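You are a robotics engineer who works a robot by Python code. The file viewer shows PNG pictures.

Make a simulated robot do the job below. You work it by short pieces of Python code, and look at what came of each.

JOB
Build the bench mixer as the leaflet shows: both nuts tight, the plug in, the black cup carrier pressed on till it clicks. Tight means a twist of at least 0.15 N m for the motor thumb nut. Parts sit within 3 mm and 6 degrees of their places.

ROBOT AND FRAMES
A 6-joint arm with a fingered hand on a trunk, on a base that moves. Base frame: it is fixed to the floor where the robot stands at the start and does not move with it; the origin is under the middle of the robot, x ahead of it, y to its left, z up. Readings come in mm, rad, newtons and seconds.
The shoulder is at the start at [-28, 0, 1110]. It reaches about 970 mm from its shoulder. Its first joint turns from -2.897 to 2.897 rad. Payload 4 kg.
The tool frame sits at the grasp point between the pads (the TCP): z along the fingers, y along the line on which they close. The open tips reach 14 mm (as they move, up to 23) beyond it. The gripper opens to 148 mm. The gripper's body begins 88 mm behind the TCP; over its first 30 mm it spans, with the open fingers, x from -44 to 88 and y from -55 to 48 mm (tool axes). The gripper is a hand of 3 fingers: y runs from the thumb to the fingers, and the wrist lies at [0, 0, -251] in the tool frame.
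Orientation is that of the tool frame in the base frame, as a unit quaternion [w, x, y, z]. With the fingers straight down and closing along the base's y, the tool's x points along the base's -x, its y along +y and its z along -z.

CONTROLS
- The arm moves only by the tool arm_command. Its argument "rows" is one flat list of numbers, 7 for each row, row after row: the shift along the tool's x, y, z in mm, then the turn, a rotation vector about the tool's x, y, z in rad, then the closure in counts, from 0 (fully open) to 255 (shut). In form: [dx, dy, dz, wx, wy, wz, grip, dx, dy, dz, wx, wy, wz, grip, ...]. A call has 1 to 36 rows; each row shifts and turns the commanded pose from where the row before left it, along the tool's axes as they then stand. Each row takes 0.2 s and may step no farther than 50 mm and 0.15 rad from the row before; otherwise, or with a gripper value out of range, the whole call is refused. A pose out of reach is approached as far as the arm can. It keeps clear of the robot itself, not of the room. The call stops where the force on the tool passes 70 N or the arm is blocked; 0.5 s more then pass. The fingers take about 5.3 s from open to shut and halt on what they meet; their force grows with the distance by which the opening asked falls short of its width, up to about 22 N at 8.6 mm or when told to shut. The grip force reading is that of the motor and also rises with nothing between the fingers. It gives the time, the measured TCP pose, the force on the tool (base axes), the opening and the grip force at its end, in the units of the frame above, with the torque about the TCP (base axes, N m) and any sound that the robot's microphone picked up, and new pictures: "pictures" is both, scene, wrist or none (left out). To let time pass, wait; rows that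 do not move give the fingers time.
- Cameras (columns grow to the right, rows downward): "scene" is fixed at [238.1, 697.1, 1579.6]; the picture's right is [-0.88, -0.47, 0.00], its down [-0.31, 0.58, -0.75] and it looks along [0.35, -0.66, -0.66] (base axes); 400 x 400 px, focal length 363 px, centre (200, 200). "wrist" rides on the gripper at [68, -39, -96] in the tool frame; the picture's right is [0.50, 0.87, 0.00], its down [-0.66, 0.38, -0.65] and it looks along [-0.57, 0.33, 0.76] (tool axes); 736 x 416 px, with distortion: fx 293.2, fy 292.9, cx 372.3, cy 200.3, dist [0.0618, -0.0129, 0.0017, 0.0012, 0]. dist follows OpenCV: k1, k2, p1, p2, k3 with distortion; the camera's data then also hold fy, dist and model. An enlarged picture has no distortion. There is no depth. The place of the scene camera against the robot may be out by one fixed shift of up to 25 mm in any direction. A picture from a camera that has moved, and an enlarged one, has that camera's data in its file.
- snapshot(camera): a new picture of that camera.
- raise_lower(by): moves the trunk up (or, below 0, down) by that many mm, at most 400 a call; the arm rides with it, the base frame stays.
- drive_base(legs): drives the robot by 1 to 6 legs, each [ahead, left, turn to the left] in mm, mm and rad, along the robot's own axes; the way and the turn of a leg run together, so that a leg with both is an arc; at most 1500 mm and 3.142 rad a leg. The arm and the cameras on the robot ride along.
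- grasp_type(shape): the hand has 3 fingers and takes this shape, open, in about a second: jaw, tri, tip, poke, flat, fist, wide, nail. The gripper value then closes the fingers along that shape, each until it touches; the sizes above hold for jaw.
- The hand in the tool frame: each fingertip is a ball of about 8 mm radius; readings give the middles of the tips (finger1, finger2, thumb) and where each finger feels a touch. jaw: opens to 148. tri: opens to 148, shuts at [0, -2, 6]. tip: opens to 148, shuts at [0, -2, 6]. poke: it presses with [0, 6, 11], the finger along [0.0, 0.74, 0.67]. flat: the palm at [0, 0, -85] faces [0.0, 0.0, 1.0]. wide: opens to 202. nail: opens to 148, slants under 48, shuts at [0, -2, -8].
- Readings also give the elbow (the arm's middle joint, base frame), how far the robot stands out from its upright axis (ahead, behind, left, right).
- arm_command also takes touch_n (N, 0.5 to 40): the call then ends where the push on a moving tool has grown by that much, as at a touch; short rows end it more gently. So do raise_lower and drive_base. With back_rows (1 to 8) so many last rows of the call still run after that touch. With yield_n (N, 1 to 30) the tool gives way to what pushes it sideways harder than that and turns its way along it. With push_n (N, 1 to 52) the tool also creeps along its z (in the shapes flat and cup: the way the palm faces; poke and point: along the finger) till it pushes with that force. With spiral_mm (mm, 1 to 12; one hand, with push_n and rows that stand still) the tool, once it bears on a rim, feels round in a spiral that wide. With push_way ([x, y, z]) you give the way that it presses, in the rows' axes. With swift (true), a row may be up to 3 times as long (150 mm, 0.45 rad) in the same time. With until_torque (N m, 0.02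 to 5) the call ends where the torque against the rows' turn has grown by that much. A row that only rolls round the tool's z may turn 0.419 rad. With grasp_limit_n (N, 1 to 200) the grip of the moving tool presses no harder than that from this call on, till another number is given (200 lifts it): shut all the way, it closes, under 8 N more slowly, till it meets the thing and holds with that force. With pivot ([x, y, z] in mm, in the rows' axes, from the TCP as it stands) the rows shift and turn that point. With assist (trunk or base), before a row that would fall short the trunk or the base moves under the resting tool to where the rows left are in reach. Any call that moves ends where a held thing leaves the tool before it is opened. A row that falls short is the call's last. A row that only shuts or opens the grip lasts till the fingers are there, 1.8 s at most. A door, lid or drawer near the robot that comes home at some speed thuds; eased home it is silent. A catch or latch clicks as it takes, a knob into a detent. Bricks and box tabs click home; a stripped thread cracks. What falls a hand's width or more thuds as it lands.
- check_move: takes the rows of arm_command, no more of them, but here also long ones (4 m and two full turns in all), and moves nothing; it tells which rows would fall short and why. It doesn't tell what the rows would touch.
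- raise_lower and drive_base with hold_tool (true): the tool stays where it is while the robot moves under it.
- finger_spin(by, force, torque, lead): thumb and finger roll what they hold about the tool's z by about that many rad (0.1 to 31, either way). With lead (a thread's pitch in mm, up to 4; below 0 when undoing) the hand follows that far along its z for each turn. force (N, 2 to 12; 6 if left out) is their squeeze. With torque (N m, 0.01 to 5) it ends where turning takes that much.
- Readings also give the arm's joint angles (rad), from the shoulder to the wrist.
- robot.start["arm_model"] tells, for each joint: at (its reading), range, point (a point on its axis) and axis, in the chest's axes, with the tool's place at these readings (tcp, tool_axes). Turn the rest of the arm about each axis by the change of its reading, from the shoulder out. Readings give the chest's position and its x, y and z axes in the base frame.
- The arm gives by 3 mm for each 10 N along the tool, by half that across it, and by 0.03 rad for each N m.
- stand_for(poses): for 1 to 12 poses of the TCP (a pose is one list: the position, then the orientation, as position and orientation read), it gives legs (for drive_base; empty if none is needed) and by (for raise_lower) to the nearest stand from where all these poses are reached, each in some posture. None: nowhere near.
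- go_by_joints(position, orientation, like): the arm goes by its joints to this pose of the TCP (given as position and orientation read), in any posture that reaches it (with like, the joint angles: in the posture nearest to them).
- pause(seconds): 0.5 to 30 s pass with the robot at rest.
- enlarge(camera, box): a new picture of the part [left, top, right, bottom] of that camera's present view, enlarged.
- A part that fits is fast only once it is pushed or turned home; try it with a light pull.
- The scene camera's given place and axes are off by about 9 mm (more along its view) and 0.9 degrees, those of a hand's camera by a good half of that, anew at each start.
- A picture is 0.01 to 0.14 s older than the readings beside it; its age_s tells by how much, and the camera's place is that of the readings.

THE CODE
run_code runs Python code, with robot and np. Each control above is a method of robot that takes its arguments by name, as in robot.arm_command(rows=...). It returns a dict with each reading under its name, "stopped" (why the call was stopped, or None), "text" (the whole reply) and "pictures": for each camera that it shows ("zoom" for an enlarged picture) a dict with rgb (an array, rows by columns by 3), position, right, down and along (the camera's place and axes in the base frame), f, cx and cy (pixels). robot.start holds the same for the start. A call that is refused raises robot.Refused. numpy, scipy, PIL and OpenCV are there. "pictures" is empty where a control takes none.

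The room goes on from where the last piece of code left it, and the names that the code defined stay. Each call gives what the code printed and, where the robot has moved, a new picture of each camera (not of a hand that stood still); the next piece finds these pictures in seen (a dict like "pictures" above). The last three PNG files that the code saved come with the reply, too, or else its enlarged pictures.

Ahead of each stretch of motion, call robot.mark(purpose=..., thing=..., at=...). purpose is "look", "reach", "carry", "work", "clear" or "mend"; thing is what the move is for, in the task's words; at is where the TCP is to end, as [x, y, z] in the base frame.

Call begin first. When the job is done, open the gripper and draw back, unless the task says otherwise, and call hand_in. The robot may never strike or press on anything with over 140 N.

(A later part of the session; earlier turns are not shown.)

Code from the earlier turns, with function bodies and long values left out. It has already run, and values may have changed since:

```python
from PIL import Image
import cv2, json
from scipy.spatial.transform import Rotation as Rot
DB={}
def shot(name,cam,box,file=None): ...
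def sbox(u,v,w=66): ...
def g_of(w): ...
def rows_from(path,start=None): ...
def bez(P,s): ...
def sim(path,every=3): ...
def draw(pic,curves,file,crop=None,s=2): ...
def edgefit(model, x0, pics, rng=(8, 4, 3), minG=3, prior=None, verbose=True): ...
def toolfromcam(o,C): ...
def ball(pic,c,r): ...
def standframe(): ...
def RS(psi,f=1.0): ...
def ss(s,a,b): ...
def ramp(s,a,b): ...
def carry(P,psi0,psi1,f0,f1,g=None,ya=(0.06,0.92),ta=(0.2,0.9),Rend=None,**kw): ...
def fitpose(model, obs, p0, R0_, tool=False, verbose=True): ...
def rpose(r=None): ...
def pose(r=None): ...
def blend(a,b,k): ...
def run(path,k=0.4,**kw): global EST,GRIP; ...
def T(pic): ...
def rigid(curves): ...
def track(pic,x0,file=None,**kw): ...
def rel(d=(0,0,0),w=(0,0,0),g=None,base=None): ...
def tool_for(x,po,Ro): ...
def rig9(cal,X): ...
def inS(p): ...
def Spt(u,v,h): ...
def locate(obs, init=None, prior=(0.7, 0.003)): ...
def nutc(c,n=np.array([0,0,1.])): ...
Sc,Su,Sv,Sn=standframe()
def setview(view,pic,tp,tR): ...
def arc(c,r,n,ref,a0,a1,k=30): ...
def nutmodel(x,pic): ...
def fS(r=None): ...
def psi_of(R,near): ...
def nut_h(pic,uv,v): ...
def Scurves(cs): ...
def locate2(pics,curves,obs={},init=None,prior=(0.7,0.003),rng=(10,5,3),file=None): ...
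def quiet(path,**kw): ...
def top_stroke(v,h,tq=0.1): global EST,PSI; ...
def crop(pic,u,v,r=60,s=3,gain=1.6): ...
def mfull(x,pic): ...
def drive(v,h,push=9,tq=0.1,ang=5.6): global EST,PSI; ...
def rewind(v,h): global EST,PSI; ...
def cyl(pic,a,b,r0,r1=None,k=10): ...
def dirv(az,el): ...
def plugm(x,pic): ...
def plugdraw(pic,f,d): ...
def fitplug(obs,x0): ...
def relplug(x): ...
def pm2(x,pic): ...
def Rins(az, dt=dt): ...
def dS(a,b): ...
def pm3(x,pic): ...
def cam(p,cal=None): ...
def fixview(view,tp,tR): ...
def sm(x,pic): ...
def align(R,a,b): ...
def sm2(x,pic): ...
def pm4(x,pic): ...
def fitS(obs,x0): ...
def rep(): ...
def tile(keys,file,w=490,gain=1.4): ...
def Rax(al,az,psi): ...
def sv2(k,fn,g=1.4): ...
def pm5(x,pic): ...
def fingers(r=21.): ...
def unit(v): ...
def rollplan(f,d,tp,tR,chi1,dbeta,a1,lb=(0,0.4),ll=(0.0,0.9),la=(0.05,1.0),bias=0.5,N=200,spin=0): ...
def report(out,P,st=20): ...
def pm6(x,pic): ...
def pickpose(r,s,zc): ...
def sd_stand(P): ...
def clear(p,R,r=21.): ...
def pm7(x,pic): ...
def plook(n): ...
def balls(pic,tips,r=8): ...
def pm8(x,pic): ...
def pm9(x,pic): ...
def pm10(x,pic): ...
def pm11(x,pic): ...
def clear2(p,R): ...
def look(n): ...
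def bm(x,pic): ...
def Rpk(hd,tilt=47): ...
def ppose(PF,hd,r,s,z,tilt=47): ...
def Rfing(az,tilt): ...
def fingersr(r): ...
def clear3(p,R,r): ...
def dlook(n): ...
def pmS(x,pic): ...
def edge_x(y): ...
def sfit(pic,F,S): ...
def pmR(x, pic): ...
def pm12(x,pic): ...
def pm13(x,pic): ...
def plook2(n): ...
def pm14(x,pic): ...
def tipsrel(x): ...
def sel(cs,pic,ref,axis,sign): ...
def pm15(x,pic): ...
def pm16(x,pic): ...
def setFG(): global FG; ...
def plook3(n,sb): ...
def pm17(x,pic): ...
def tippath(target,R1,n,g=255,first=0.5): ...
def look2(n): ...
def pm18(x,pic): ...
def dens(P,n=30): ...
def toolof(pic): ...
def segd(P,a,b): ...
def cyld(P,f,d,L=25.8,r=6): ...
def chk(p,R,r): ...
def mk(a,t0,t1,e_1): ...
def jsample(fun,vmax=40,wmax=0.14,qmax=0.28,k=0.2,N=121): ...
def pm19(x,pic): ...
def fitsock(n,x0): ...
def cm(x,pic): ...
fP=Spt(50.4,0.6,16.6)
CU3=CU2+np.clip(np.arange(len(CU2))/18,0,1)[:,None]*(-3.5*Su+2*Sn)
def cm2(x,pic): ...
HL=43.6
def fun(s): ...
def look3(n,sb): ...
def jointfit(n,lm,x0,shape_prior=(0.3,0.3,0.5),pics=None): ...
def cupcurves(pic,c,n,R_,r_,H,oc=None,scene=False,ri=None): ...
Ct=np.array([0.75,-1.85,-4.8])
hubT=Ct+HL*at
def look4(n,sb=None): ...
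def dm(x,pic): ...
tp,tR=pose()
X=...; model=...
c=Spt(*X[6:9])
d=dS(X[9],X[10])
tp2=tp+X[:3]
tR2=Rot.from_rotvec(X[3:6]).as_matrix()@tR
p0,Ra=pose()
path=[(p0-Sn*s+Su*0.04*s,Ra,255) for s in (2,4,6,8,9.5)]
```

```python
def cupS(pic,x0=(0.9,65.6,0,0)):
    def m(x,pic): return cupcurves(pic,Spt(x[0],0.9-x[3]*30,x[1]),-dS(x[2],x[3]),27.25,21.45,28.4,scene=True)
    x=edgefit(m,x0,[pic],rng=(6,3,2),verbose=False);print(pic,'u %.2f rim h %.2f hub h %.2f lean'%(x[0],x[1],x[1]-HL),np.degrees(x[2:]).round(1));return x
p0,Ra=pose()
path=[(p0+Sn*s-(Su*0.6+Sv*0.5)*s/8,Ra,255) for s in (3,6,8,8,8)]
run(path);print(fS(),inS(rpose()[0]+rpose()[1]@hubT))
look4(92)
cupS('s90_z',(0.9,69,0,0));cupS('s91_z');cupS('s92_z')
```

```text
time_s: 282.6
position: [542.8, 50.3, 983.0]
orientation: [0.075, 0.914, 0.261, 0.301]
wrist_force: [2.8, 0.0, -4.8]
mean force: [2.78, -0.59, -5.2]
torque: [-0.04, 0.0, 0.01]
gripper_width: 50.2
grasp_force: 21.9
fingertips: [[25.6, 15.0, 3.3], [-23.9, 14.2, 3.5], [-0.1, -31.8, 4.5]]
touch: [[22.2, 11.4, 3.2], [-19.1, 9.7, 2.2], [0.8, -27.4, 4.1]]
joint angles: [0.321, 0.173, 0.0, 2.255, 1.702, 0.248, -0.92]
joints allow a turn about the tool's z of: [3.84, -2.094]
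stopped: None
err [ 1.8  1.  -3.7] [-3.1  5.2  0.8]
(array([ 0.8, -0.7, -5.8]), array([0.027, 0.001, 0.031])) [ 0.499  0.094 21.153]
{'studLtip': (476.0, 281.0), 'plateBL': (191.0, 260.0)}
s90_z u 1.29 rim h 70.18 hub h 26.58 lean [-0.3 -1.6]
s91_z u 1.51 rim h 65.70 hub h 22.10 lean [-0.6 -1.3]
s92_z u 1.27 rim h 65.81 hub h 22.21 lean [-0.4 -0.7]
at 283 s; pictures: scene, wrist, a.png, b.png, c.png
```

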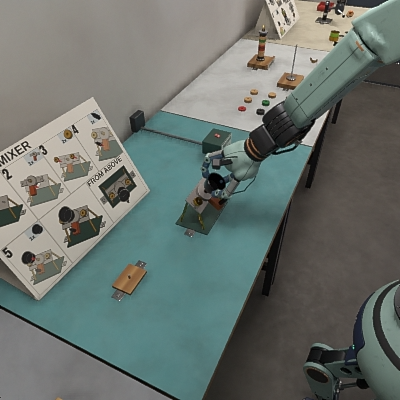

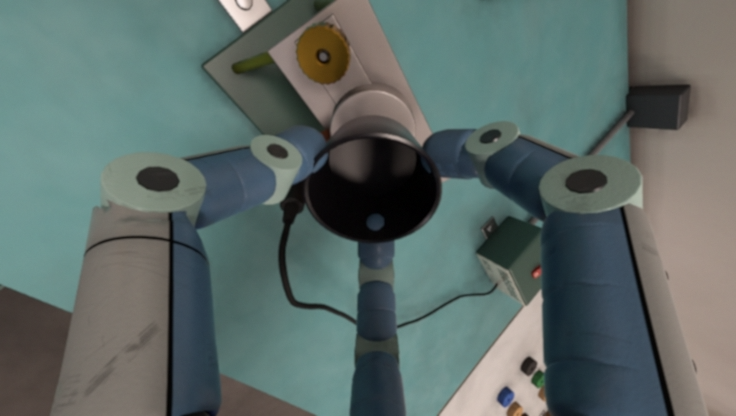

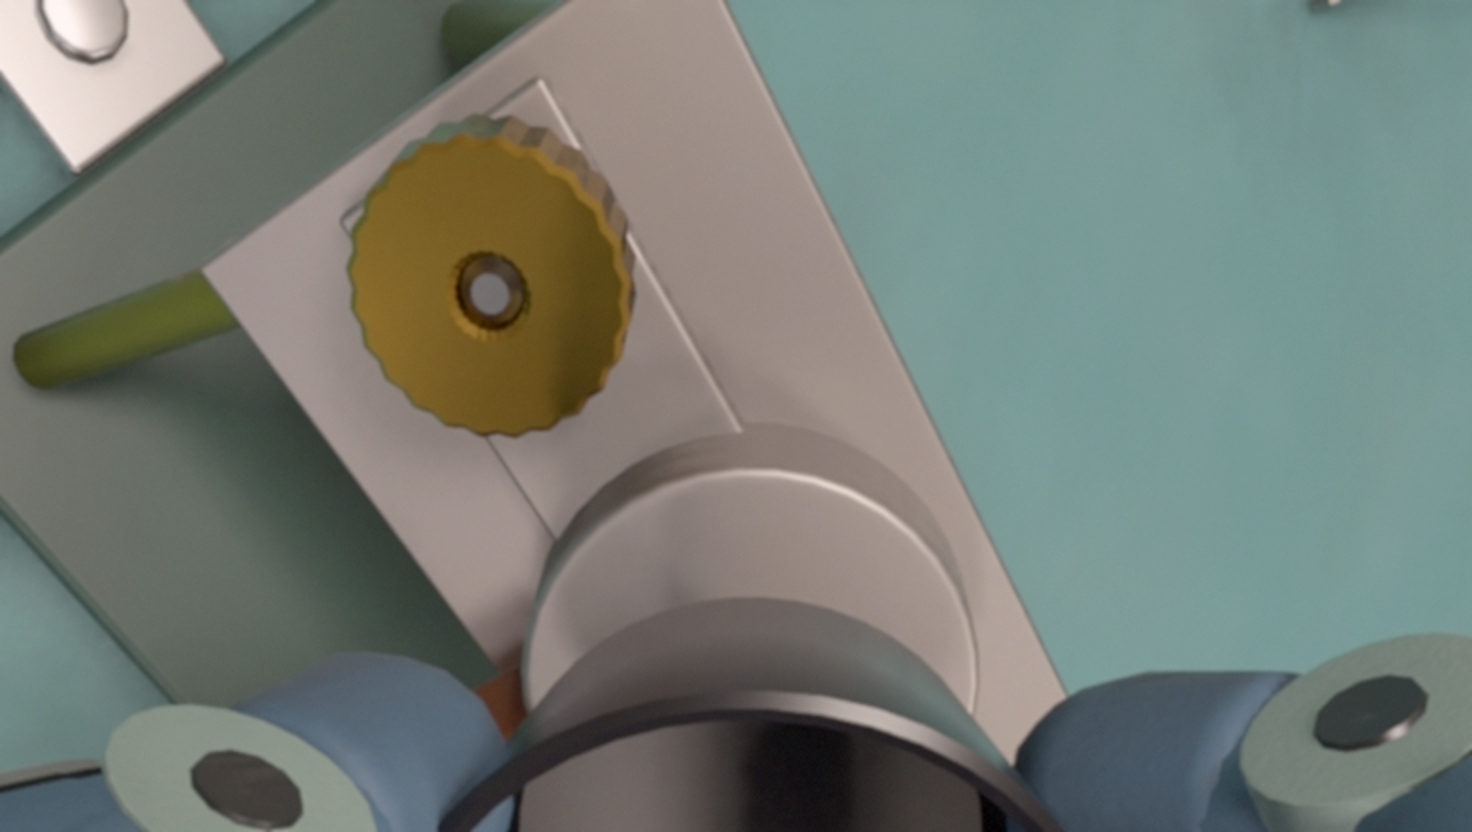

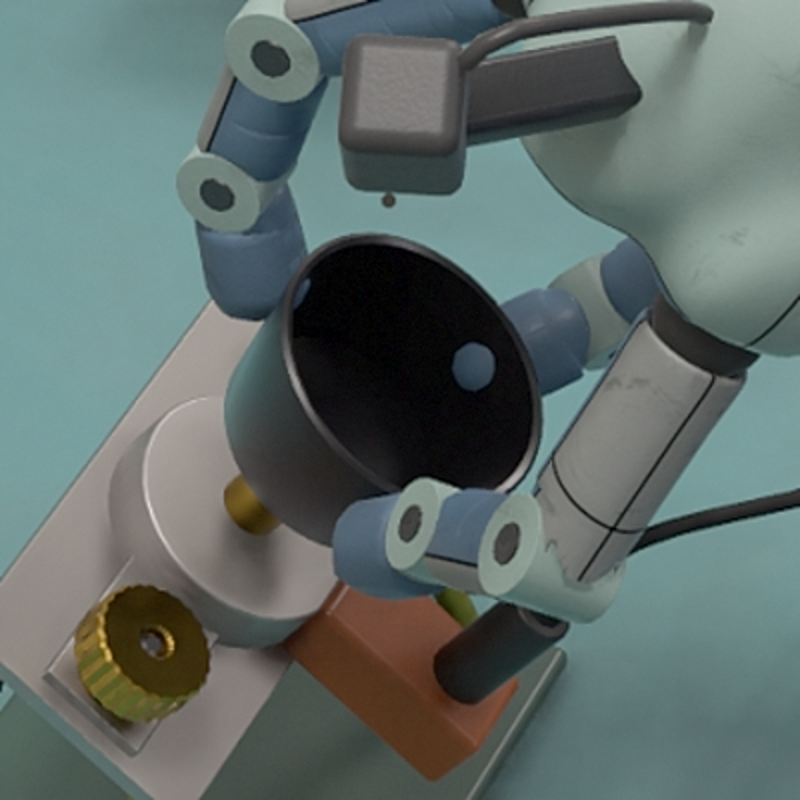

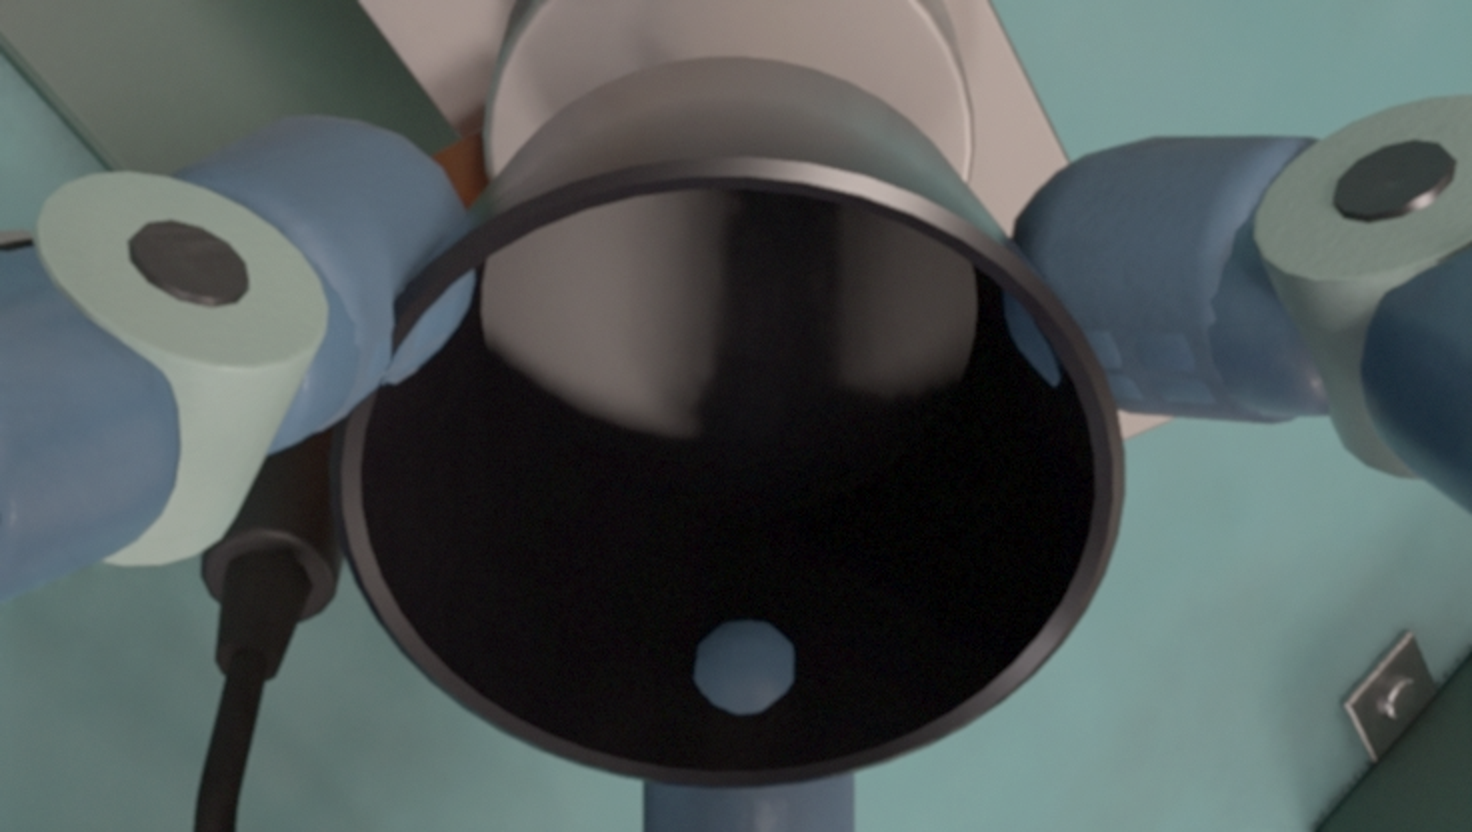

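```python
p0,Ra=pose();pa=p0-Sn*1.5
pe=pa+Sn*85+[0,0,60]
def fun(s): return bez([pa,pa+Sn*65,pe],s),Ra,g_of(105)
path=[(pa,Ra,g_of(66)),(pa,Ra,g_of(66))]+jsample(fun,vmax=26,wmax=0.1,qmax=0.25)
for i,(p,R,g) in enumerate(path):
    r=min(60,41+2.6*max(0,i-1))
    A=np.vstack([np.vstack([np.linspace(p+R@x,p+R@y,8) for x,y in zip(F,F[1:])]) for F in fingersr(r)])
    print(i,p.round(0),(cyld(A,fP,-Sn,L=37).min()-9).round(0),(np.linalg.norm(A[:,None]-CU3[None],axis=2).min()-10.8).round(0),(cyld(A,Spt(.9,.9,37),-Sn,L=29,r=27.3).min()-9).round(0))
sim(path,3)
t=robot.check_move(rows=rows_from(path))['text'];print(t)
if t.startswith('every row'):
    robot.mark(purpose='clear',thing='black cup carrier',at=[float(v) for v in pe])
    run(path)
    shot('s93_z','scene',sbox(212,198,72));sv2('s93_z','a.png')
    shot('w93_t','wrist',[200,0,540,192]);sv2('w93_t','b.png')
    cupS('s93_z')
    shot('s93_p','scene',sbox(224,199,30))
    x=edgefit(pm5,[50.4,0.6,16.6,0,0],['s93_p'],rng=(4,3,2),prior=lambda x:(x[1]-0.6)/0.05)
    shot('s93_all','scene',[0,0,400,400])
    Image.fromarray(np.hstack([cv2.resize(np.asarray(a),None,fx=2,fy=2,interpolation=cv2.INTER_CUBIC) for a in (robot.start['pictures']['scene']['rgb'],DB['s93_all']['rgb'])])).save('c.png')
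    print([k for k in DB if k.startswith(('s0','w0'))])
```

```text
0 [543.  50. 984.] 30.0 33.0 2.0
1 [543.  50. 984.] 30.0 33.0 2.0
2 [536.  50. 994.] 33.0 34.0 4.0
3 [ 524.   49. 1014.] 46.0 39.0 19.0
4 [ 514.   49. 1035.] 65.0 53.0 40.0
5 [ 506.   49. 1057.] 87.0 72.0 62.0
6 [ 500.   48. 1079.] 109.0 93.0 83.0
7 [ 495.   48. 1102.] 131.0 115.0 104.0
8 [ 493.   48. 1113.] 142.0 126.0 115.0
0 [543.  50. 984.] [ 0.32  0.17  0.    2.26  1.71  0.25 -0.92] 0.0 0.31 0.0
3 [ 524.   49. 1014.] [ 0.34  0.07  0.    2.29  1.42  0.26 -0.64] 0.0 0.28 0.2
6 [ 500.   48. 1079.] [ 0.38 -0.11  0.    2.28  0.9   0.37 -0.12] 0.0 0.29 0.15
8 [ 493.   48. 1113.] [ 0.4  -0.18  0.    2.24  0.73  0.46  0.05] 0.0 0.33 0.05
every row is in reach
fingertips at the last pose, as now bent (base frame): [[520.0, 48.0, 1127.0], [486.0, 23.0, 1101.0], [483.0, 75.0, 1100.0]]
time_s: 284.8
position: [493.6, 47.1, 1113.8]
orientation: [0.074, 0.913, 0.261, 0.303]
wrist_force: [-0.5, 0.5, -0.3]
torque: [0.01, -0.02, 0.01]
gripper_width: 104.4
grasp_force: 0.0
fingertips: [[52.3, 29.8, 6.0], [-52.4, 30.1, 6.5], [-0.2, -60.2, 5.2]]
joint angles: [0.401, -0.178, 0.0, 2.234, 0.73, 0.459, 0.049]
joints allow a turn about the tool's z of: [2.967, -2.967]
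stopped: None
err [ 0.5 -1.1  0.7] [ 0.9 -0.6  1.9]
s93_z u 0.84 rim h 65.84 hub h 22.24 lean [ 0.1 -0.1]
fit [50.059  0.601 15.994  0.003  0.036] n 69 med 0.22 inl 1.0
['s0_stand', 's0_motor', 's0_cup', 's0_plug', 's0_nut2', 's0_psu', 's0_hand', 's0_legs', 's0_hand2', 'w0_stand', 'w0_motor', 'w0_plug', 'w0_cup', 'w0_nut2', 'w0_leaf']
at 285 s; pictures: scene, wrist, a.png, b.png, c.png
```

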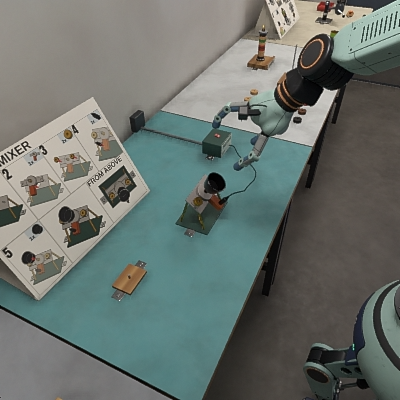

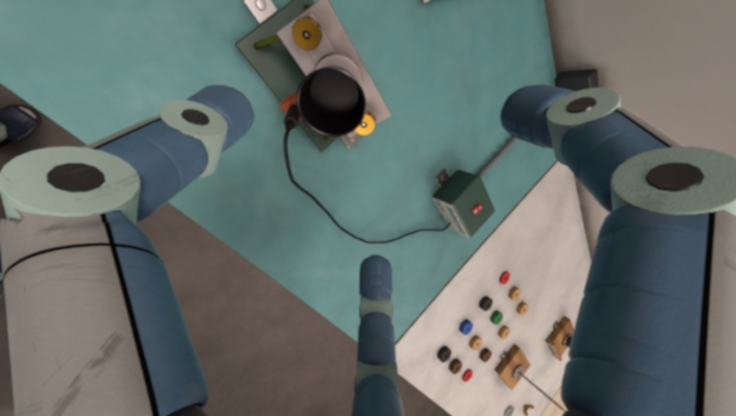

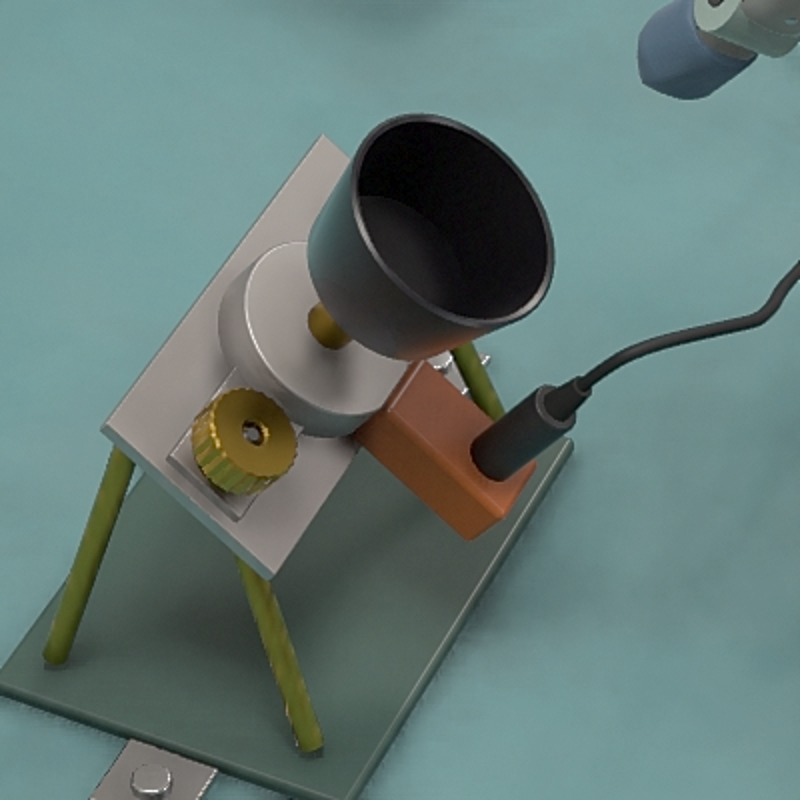

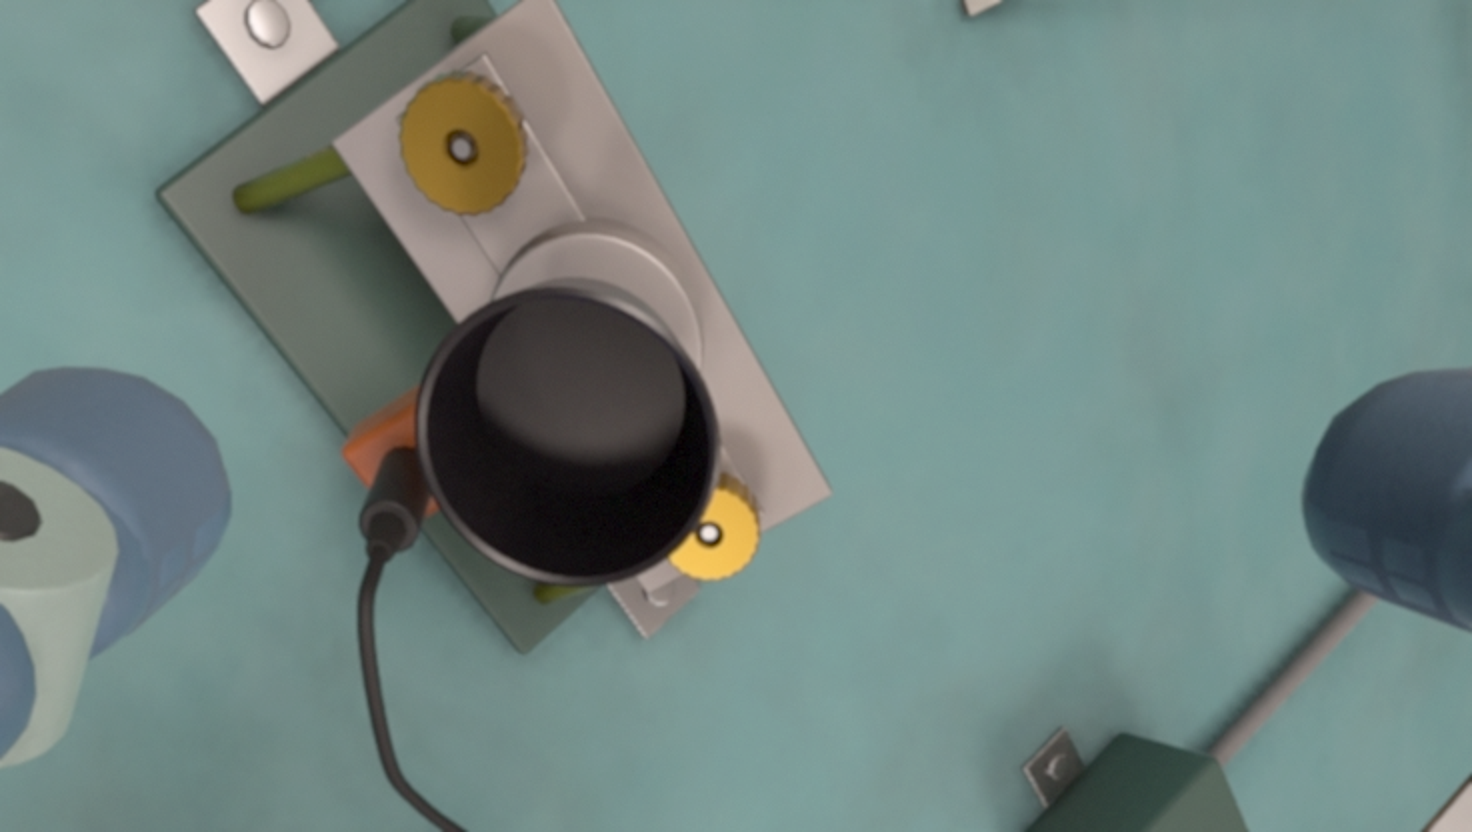

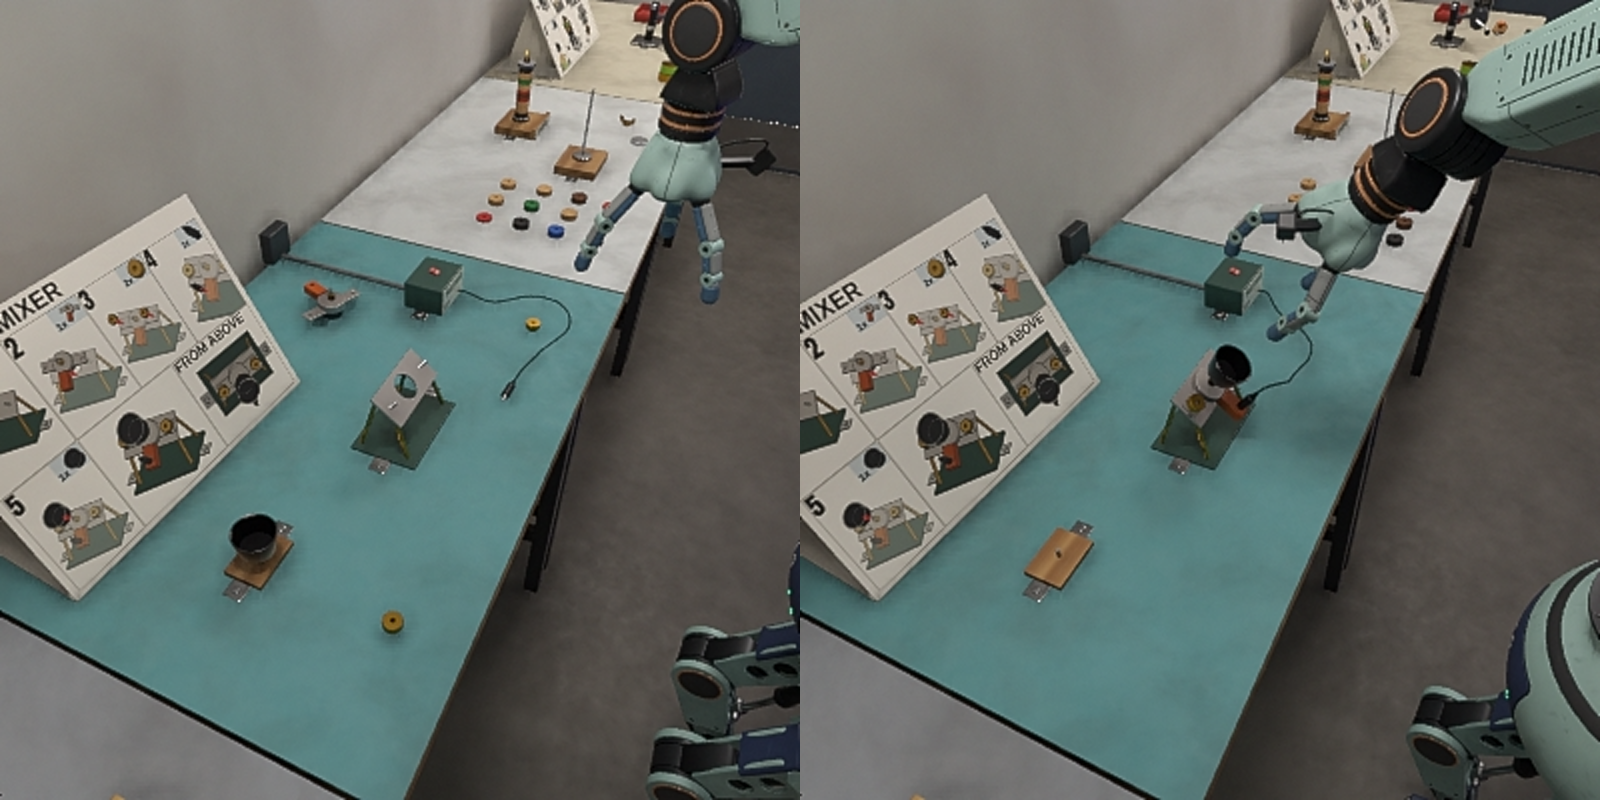

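```python
shot('s93_psu','scene',sbox(217,143,40));sv2('s93_psu','a.png');sv2('s0_psu','b.png')
```

```text
at 285 s; pictures: a.png, b.png
```

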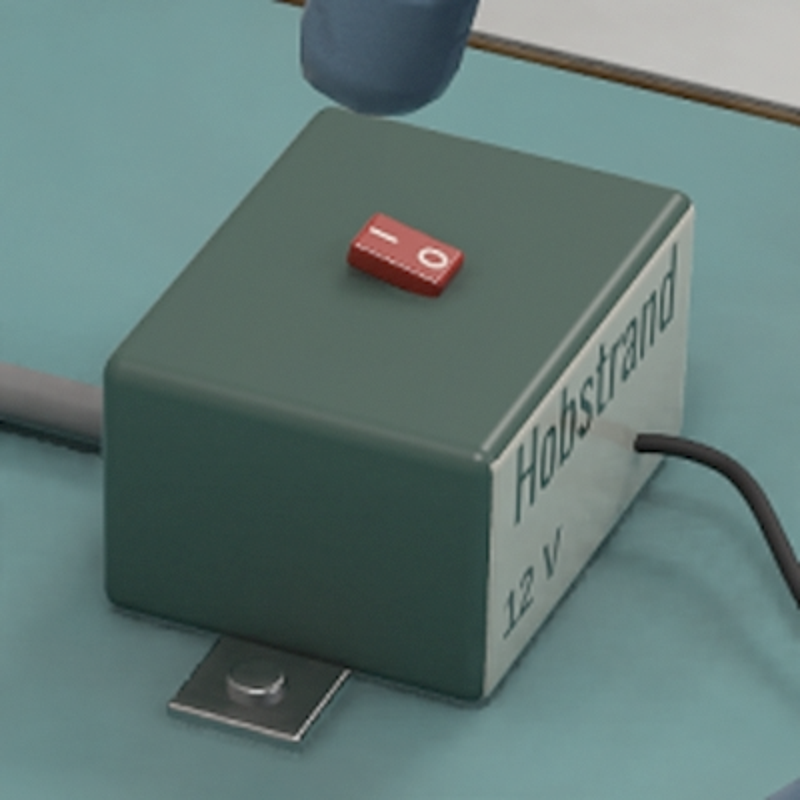

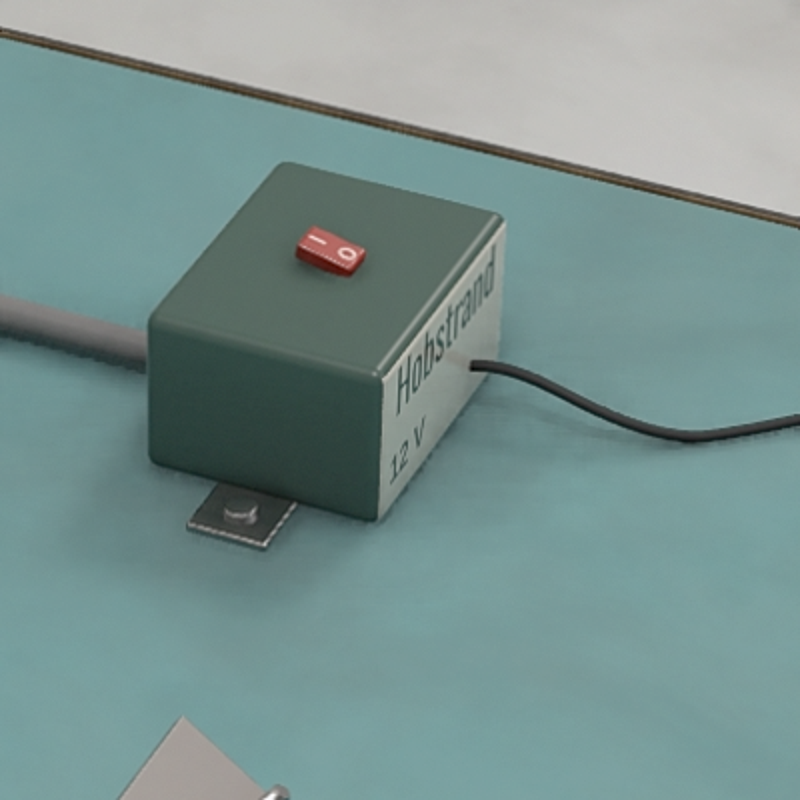

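Request:
hand_in()

```text
Handed in.
```

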